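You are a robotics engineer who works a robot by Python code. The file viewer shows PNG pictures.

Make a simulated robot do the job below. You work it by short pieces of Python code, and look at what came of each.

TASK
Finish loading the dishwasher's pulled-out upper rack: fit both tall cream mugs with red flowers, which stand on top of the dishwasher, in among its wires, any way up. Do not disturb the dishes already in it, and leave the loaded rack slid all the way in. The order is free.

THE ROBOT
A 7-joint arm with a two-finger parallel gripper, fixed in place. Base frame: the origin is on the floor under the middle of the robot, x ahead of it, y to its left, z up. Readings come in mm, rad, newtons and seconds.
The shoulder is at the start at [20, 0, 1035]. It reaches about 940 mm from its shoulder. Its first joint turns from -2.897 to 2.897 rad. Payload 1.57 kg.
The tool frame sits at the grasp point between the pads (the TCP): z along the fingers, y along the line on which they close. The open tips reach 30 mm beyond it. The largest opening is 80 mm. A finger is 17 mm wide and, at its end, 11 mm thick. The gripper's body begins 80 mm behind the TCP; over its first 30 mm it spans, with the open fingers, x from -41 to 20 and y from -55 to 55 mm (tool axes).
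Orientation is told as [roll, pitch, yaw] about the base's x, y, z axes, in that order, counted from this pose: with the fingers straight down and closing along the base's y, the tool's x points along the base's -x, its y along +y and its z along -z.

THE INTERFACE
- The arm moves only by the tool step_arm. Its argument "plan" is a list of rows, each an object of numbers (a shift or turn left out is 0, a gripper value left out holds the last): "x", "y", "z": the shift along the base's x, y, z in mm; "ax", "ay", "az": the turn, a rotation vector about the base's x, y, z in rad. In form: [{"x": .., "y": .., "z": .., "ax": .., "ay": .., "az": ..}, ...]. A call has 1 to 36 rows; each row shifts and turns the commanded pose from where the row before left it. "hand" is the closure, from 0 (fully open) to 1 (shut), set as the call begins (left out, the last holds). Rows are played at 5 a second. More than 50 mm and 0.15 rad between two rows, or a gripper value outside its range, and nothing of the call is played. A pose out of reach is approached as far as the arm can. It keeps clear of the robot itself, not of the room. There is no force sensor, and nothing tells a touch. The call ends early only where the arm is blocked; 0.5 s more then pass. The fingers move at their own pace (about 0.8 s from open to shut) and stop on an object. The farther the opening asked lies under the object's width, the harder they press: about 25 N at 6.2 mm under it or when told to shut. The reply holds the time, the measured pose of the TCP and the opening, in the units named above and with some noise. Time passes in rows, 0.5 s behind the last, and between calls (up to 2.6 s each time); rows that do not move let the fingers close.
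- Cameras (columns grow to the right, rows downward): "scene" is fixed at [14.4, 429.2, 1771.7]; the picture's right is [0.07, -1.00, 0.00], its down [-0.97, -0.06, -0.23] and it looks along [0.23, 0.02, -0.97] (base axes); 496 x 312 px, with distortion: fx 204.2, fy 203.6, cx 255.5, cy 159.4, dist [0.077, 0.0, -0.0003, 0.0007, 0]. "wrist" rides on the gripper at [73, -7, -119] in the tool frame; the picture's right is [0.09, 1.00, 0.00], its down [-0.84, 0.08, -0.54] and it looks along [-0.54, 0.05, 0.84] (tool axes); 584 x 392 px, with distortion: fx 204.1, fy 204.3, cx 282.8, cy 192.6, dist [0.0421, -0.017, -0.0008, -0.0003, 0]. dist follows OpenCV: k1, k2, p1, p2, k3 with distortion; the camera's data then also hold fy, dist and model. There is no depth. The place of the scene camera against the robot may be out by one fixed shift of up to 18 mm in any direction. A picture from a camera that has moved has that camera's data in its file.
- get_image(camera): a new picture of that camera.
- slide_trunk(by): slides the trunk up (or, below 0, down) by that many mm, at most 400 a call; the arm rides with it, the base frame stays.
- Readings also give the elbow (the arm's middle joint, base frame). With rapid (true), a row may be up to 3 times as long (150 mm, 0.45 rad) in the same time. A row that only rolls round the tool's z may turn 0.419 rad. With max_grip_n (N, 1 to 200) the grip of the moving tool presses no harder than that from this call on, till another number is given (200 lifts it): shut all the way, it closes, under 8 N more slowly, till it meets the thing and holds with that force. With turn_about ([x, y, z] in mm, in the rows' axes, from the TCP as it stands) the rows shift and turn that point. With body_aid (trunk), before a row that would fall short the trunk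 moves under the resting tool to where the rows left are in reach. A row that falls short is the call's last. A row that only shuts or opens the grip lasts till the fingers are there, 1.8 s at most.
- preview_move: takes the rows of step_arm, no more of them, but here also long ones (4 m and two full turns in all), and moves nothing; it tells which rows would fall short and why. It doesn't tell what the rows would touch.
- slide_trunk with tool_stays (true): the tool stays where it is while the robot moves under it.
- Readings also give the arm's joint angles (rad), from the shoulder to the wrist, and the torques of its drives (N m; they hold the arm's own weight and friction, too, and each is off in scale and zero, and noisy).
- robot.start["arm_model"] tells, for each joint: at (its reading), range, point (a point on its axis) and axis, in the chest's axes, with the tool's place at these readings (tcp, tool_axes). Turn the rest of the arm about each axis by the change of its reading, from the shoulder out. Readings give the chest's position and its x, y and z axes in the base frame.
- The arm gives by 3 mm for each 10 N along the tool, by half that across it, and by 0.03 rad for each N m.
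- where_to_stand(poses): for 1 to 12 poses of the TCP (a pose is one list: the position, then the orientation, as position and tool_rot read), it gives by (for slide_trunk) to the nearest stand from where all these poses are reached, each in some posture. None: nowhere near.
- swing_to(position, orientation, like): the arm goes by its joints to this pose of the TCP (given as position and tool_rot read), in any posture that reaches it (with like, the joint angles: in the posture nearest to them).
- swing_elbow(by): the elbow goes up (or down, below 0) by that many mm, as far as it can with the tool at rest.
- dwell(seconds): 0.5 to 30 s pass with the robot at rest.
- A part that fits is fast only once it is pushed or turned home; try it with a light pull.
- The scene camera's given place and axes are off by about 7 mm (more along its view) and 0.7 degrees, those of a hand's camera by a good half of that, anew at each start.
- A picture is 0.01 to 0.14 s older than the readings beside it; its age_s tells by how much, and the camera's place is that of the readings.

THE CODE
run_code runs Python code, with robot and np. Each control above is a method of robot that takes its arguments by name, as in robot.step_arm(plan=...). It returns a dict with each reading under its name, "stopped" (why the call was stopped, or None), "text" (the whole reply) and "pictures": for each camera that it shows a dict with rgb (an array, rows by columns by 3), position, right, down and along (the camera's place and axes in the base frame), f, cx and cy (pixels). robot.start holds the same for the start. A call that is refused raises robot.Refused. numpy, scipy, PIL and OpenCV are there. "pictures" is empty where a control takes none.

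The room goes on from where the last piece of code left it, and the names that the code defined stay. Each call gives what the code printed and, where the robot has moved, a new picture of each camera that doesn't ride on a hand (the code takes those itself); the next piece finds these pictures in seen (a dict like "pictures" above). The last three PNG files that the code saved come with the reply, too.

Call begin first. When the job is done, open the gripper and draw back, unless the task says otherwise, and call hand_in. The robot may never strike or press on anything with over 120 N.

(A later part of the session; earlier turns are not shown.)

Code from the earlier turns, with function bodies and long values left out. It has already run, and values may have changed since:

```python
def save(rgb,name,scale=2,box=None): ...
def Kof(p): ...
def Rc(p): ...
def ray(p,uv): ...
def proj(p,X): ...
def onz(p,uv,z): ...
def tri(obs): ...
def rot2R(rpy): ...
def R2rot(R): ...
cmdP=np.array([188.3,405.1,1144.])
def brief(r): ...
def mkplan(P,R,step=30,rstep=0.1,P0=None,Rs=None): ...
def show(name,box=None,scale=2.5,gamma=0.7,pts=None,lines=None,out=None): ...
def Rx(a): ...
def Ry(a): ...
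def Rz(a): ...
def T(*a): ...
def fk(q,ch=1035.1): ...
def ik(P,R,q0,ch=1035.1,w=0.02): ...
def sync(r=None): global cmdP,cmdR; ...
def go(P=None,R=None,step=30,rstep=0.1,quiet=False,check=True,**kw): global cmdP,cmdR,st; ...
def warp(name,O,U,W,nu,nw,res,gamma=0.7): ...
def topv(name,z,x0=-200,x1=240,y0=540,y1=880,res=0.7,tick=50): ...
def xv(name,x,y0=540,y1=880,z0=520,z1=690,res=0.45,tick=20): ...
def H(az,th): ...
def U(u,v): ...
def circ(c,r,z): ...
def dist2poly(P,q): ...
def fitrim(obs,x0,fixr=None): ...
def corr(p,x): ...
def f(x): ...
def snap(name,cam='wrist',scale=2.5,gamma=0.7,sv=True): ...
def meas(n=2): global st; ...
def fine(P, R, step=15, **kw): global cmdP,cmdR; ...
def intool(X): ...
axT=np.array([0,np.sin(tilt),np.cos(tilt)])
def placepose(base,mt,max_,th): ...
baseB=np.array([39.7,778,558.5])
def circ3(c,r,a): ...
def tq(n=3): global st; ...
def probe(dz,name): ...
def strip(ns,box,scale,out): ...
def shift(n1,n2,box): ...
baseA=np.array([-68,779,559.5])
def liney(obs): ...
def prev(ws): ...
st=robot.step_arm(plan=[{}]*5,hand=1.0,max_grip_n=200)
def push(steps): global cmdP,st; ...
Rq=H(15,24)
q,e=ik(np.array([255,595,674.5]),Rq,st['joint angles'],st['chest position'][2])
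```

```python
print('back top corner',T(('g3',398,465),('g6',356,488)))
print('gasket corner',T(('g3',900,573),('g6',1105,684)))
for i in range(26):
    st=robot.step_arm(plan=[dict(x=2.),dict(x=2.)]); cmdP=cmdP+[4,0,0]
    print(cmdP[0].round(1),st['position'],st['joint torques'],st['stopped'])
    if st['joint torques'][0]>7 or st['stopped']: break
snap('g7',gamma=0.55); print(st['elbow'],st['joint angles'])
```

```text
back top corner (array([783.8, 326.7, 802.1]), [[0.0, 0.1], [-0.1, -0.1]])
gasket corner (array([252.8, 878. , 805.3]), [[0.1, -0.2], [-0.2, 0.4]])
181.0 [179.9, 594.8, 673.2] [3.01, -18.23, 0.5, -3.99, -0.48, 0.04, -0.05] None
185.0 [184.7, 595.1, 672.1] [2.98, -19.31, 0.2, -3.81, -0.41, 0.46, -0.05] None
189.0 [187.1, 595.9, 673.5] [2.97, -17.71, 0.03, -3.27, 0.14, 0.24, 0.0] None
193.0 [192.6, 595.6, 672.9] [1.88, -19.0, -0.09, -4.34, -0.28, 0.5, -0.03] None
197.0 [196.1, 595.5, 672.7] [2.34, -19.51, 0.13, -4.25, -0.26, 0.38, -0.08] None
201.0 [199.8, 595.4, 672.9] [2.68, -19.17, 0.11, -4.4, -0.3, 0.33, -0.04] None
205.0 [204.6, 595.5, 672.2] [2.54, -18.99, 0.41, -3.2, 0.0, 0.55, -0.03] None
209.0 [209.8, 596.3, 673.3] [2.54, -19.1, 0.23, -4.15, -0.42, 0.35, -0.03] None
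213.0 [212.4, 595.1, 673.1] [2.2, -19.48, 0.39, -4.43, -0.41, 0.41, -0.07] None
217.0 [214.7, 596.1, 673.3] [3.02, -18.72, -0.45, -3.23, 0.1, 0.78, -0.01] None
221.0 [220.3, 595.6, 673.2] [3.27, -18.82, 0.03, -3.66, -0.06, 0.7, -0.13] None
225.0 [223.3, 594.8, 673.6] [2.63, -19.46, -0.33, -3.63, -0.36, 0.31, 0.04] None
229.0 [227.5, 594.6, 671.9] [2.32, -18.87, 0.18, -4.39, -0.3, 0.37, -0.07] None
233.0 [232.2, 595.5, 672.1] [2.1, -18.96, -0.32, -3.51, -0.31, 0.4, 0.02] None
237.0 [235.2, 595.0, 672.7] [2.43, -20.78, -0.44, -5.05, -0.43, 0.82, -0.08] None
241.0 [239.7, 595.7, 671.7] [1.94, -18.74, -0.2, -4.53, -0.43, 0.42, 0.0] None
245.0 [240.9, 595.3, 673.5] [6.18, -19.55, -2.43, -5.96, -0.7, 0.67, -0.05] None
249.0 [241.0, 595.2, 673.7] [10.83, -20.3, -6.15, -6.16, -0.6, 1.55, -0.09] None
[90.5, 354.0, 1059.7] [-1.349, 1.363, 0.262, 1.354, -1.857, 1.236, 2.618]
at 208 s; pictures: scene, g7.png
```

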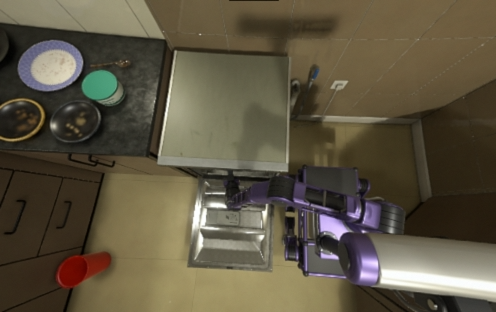

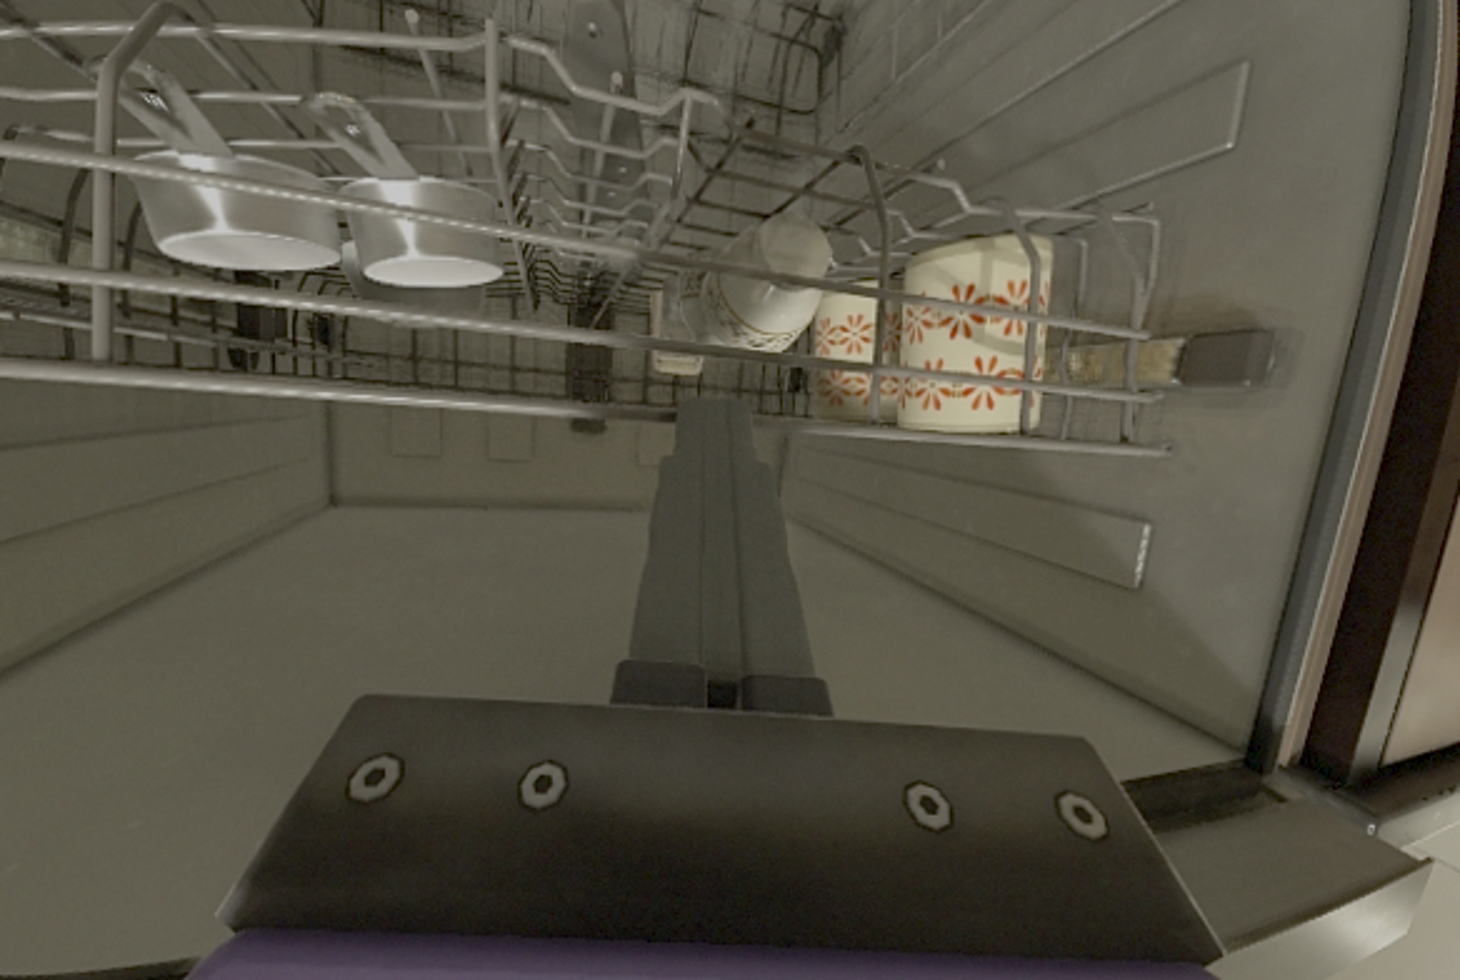

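```python
push([-2,-3,-4,-5,-6,-8,-10,-12,-12,-12])
snap('h0',sv=False)
go([100,595,700],H(15,30),step=20,quiet=True)
st=robot.step_arm(plan=[{}]*5,hand=0.0)
snap('h1',gamma=0.55)
go([120,600,735],H(15,50),step=15,rstep=0.07)
snap('h2',gamma=0.55)
show('h0',gamma=0.55,lines=[np.linspace([273,420,661.5],[273,800,661.5],20),circ3(baseA+[438.6,0,0]+97.5*axT,37,axT),circ3(baseB+[438.6,0,1.5]+97.5*axT,37,axT)])
```

```text
[174.2, 596.9, 670.6] [175. 595. 671.] [0.005, -1.152, 0.255] [1.0, -20.07, 1.46, -4.75, -0.49, 0.69, -0.04] None
{'time_s': 215.1, 'position': [121.2, 600.4, 734.8], 'tool_rot': [0.0, -0.699, 0.263], 'grip_width': 79.7, 'joint angles': [-1.271, 1.121, 0.564, 1.478, -1.504, 1.145, 2.327], 'joint torques': [0.93, -19.34, 3.56, -5.28, -0.56, 0.37, -0.11], 'elbow': [99.5, 328.0, 1141.5], 'stopped': None}
at 215 s; pictures: scene, h1.png, h2.png, h0.png
```

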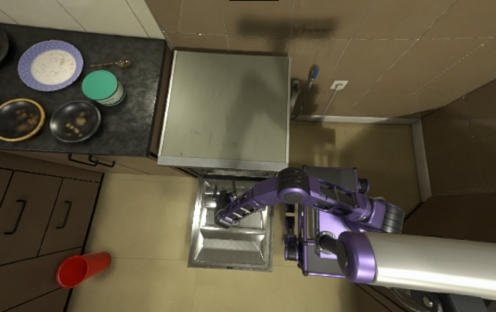

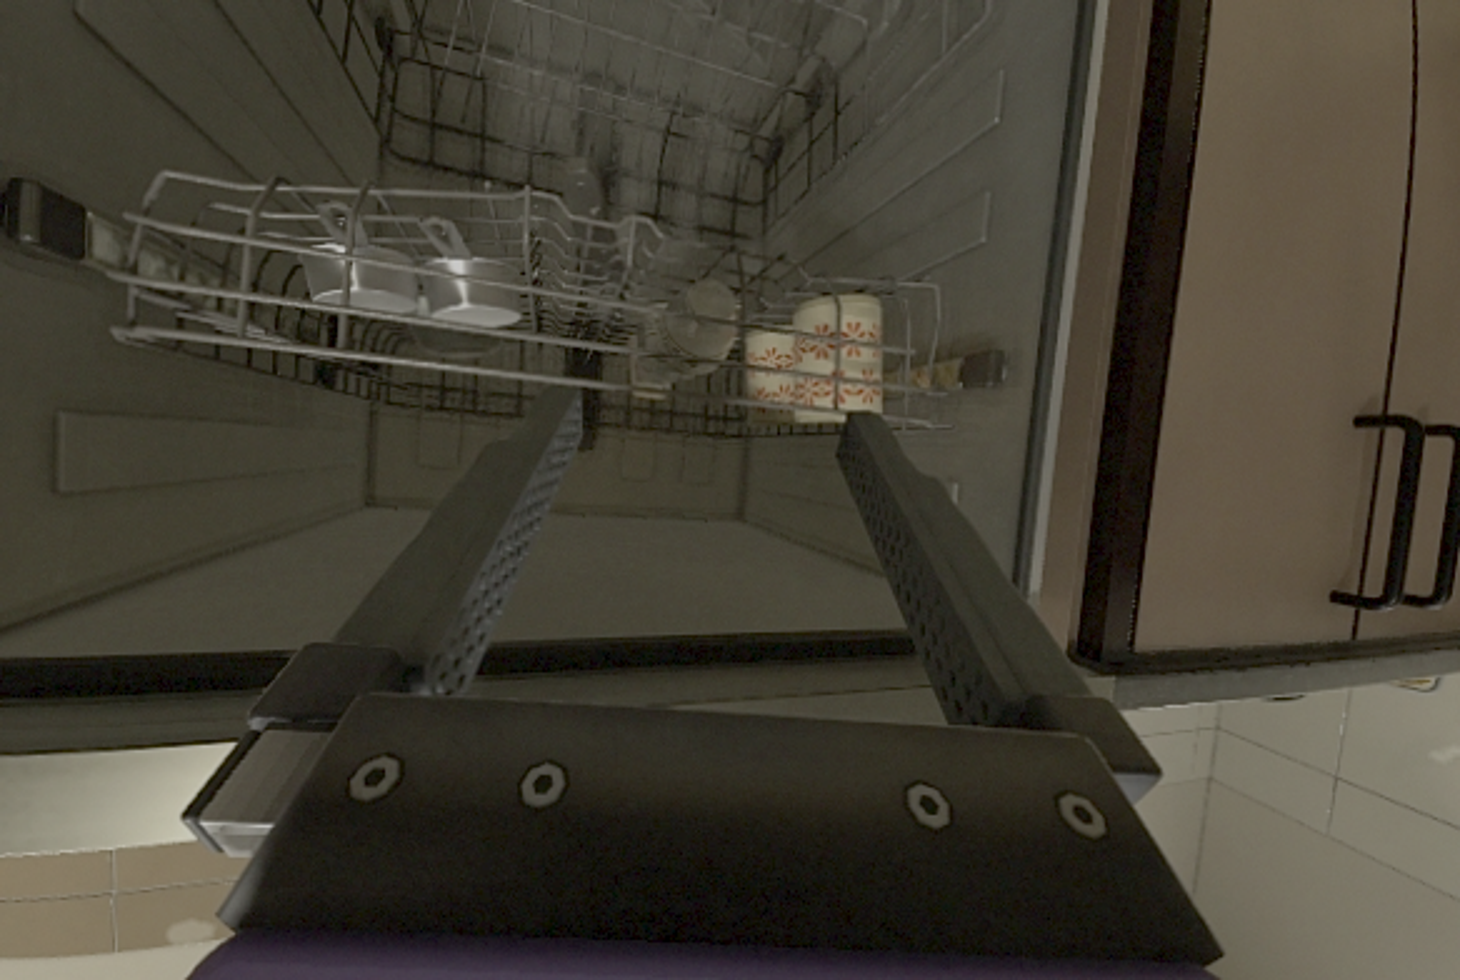

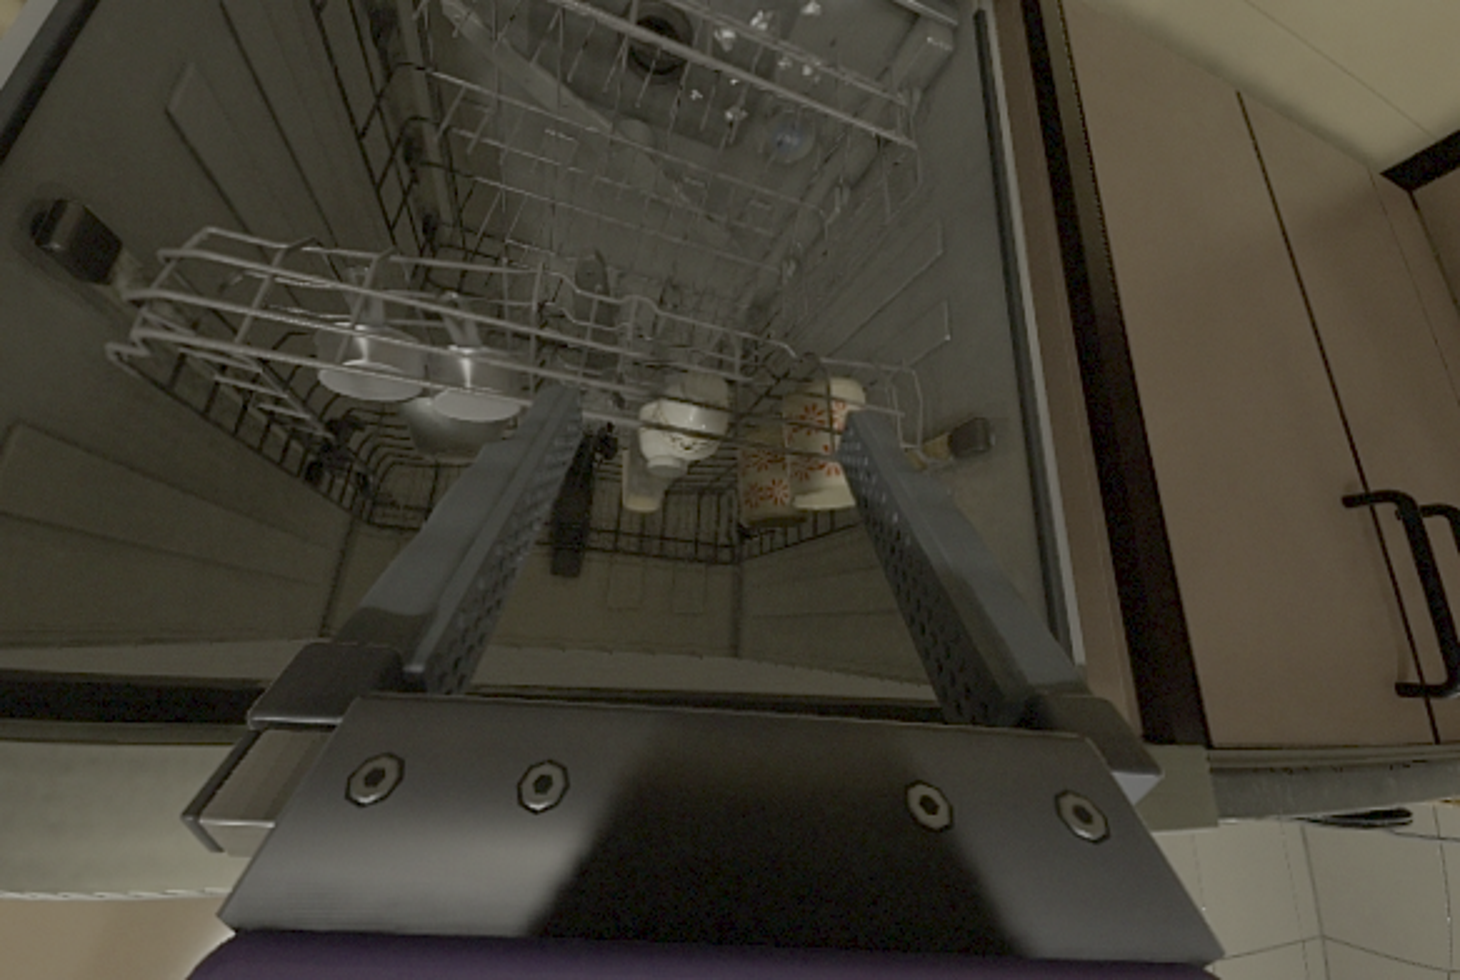

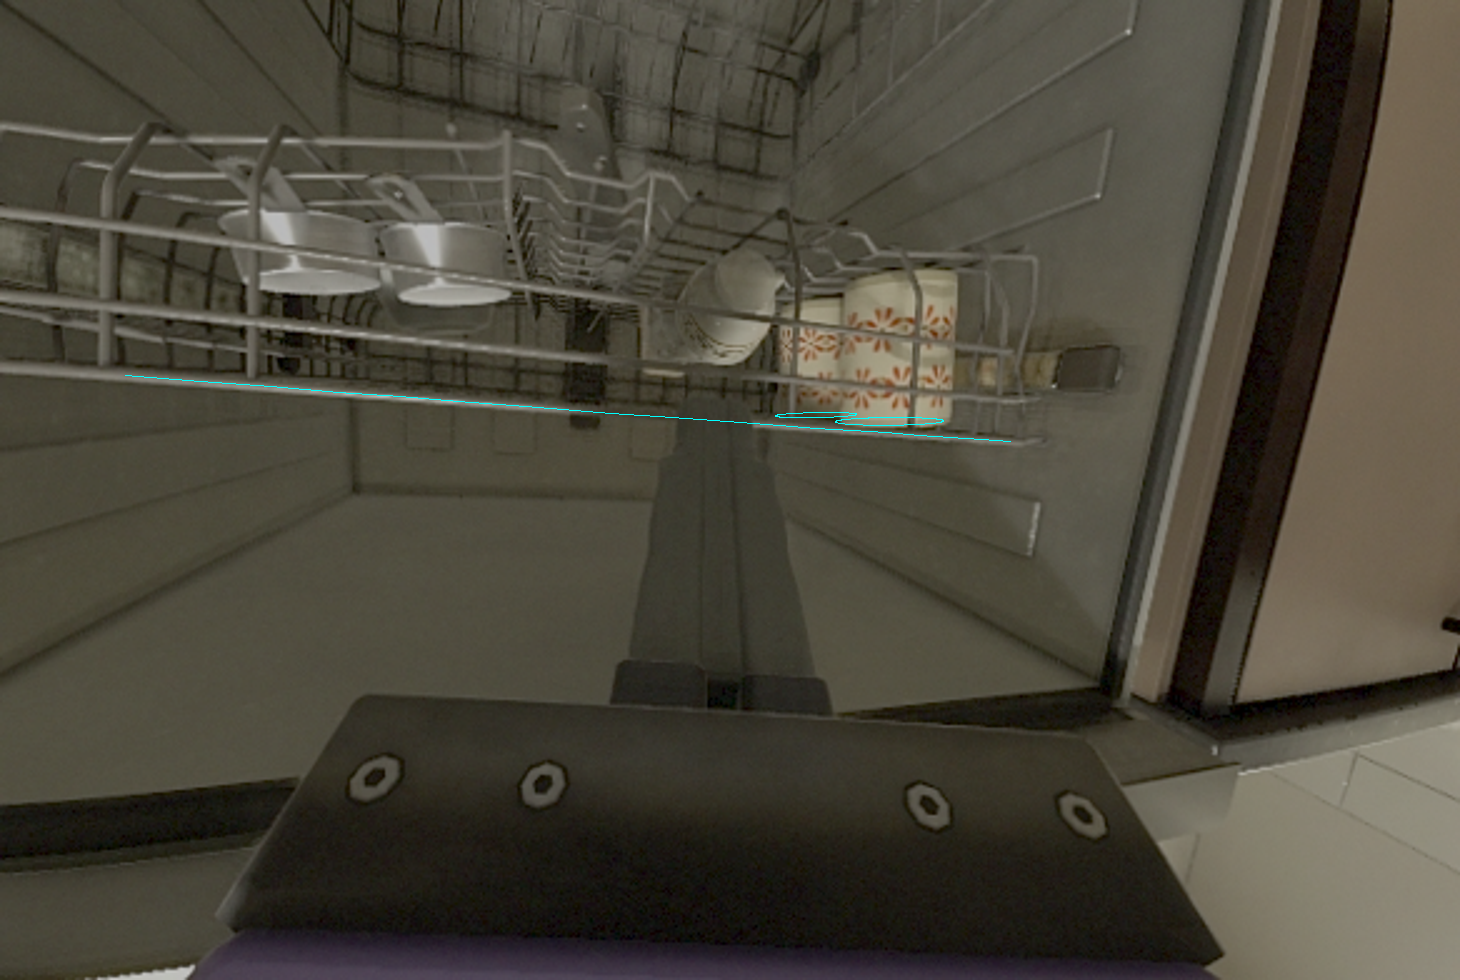

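```python
print('far lower corner',T(('g7',1160,219),('h0',1038,257),('h1',939,287),('h2',915,369)))
print('C0 x L1 peak',T(('g7',686,93),('h0',652,175),('h1',632,218),('h2',637,298)))
print('same, without pushed view',T(('h0',652,175),('h1',632,218),('h2',637,298)))
print('rail cap',T(('g7',1275,357),('h0',1121,368),('h1',1004,365),('h2',988,435)))
st=robot.dwell(seconds=20)
snap('h3',sv=False)
print(shift('h2','h3',(310,150,340,205)),shift('h2','h3',(60,90,200,170)),shift('h2','h3',(255,150,295,195)))
strip(['g4','g7','h2','h3'],(230,70,470,220),3.1,'z.png')
```

```text
far lower corner (array([313.7, 839.6, 550.5]), [[-0.3, 0.8], [-0.1, 0.4], [-0.2, -0.9], [0.3, 0.1]])
C0 x L1 peak (array([319.3, 599.4, 546.2]), [[0.3, 1.6], [0.2, -0.3], [0.3, -0.3], [-0.5, -0.3]])
same, without pushed view (array([319.3, 599.6, 546.6]), [[0.3, 0.1], [0.3, -0.0], [-0.5, -0.0]])
rail cap (array([275.9, 872.7, 615.5]), [[-1.9, 0.4], [-0.9, 0.2], [-0.2, 0.8], [1.4, -1.4]])
[ 0.17 -0.4 ] [ 0.24 -0.49] [ 0.36 -0.46]
at 235 s; pictures: scene, z.png
```

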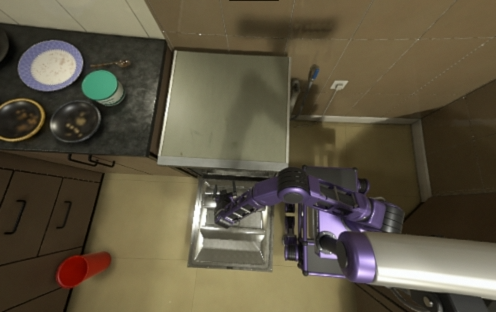

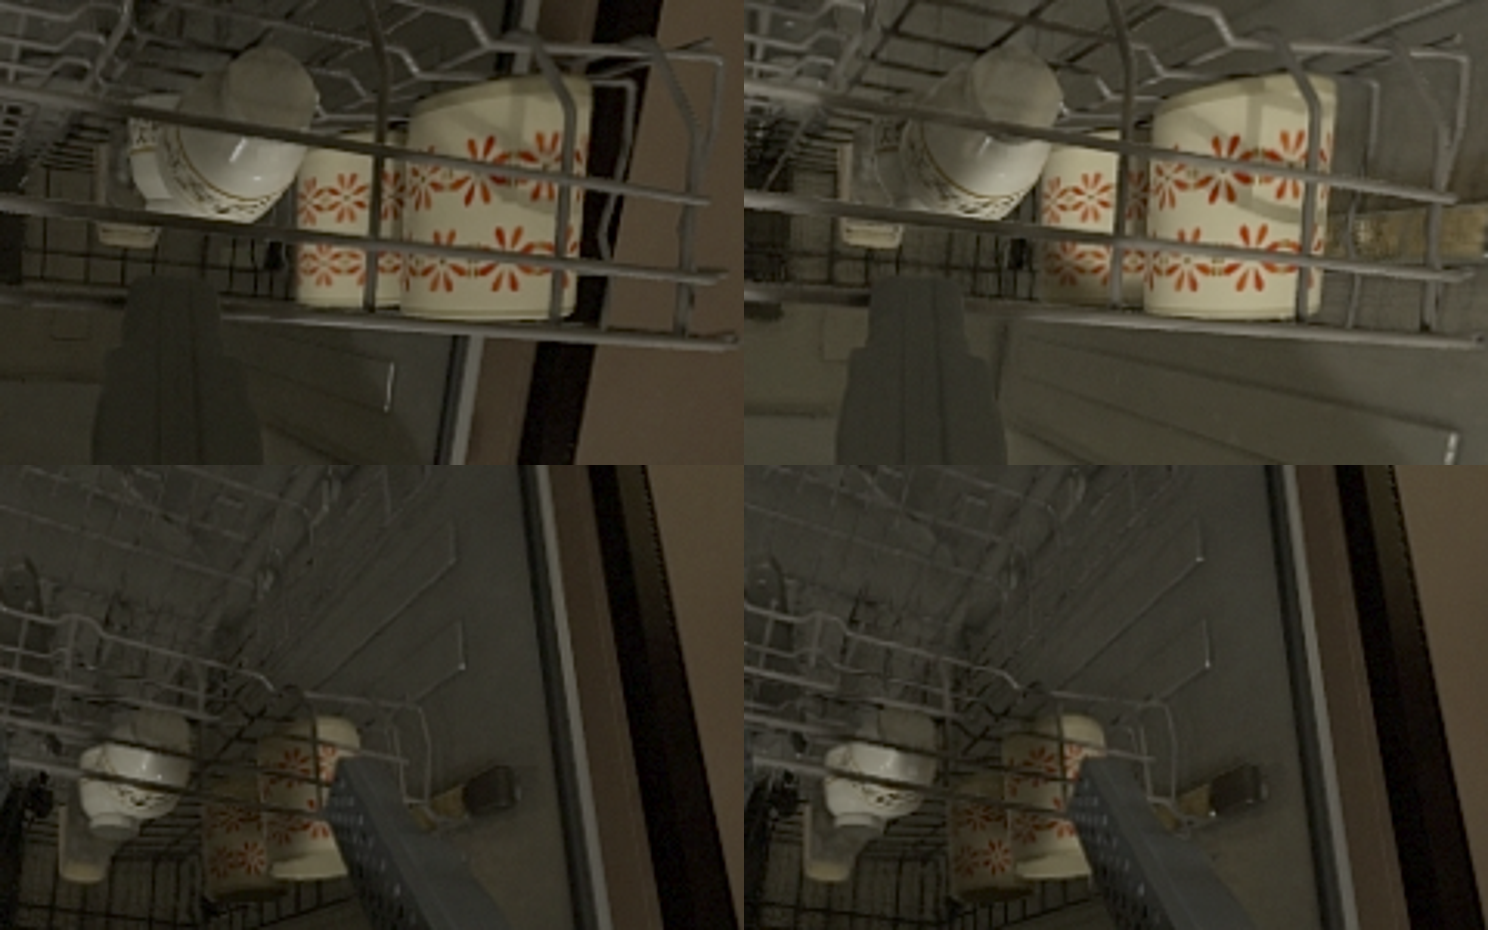

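```python
go([10,590,790],H(25,60),step=25,quiet=True)
go([10,520,1050],H(40,80),step=30)
snap('end')
snap('ends',cam='scene',scale=3,gamma=1.0)
```

```text
{'time_s': 238.8, 'position': [8.6, 517.7, 1052.4], 'tool_rot': [-0.003, -0.174, 0.695], 'grip_width': 79.7, 'joint angles': [-0.834, 0.609, 1.241, 1.534, -0.754, 1.395, 1.442], 'joint torques': [0.36, -12.28, 5.14, -7.14, -0.25, 0.0, -0.01], 'elbow': [138.1, 182.3, 1297.2], 'stopped': None}
at 239 s; pictures: scene, end.png, ends.png
```

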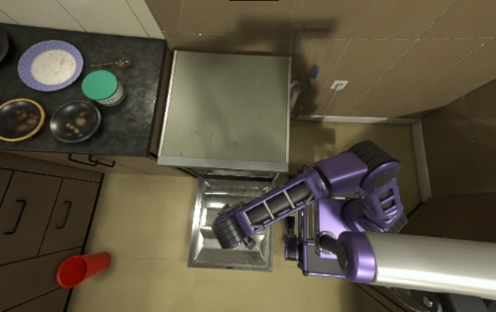

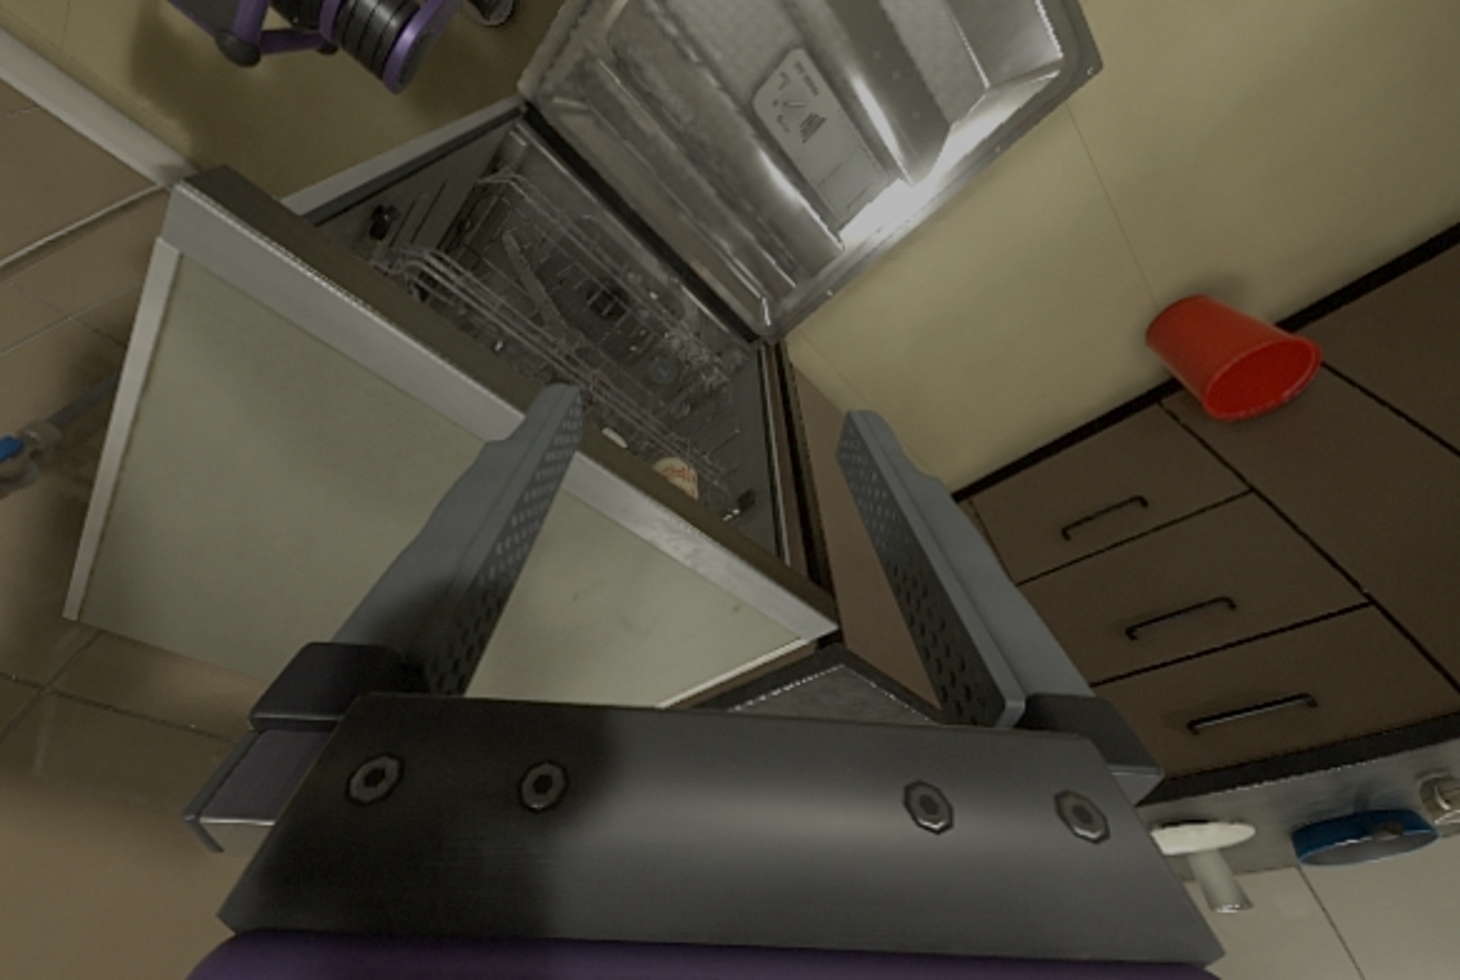

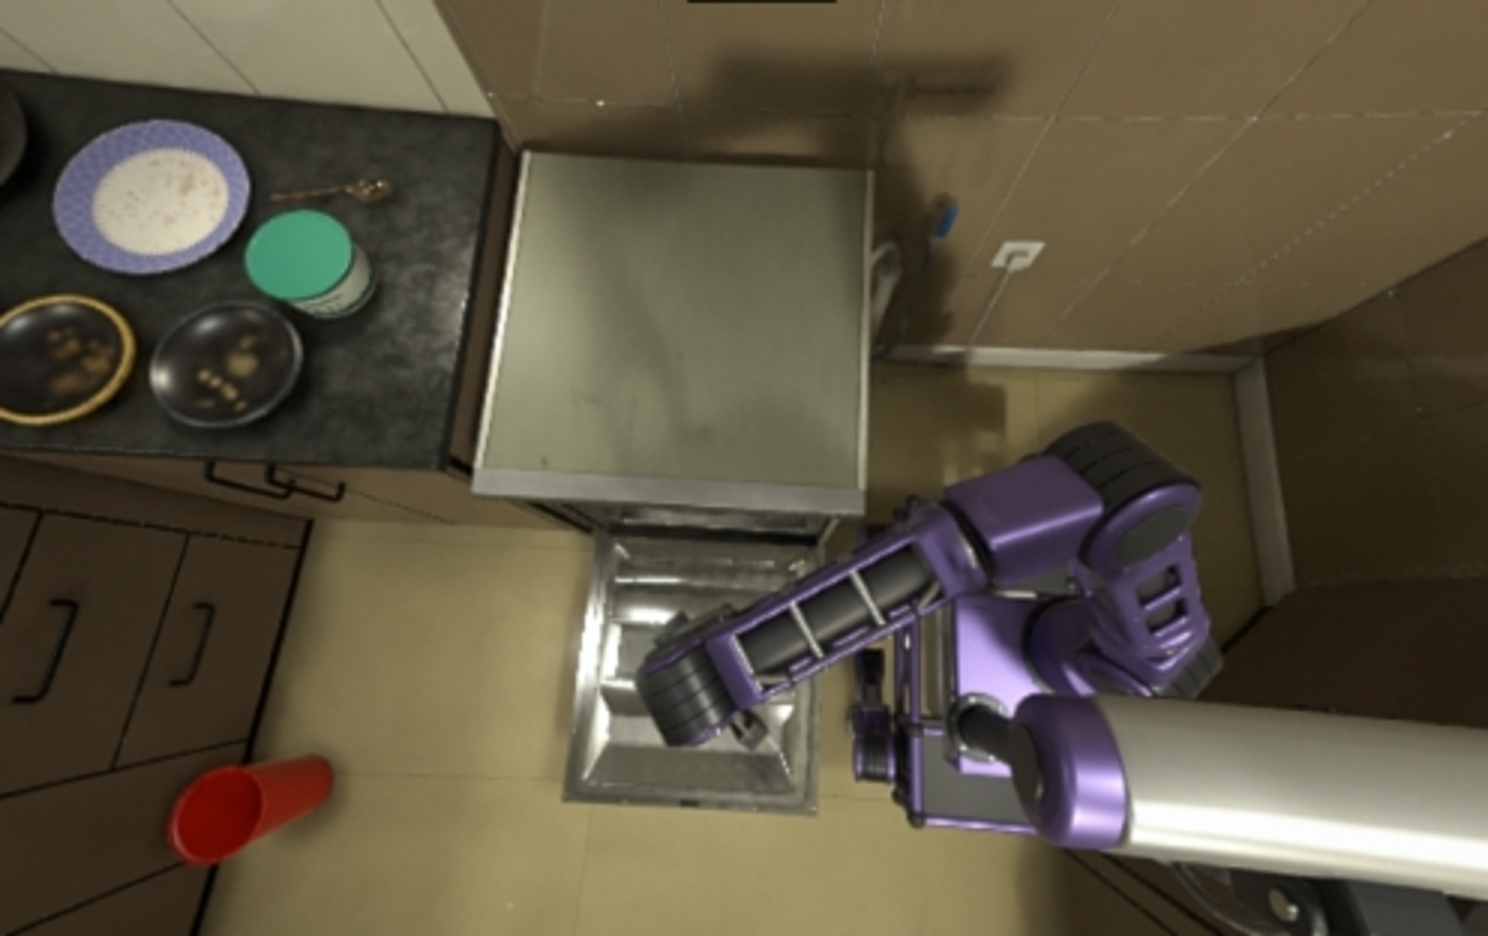

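Request:
hand_in()

```text
Handed in.
```

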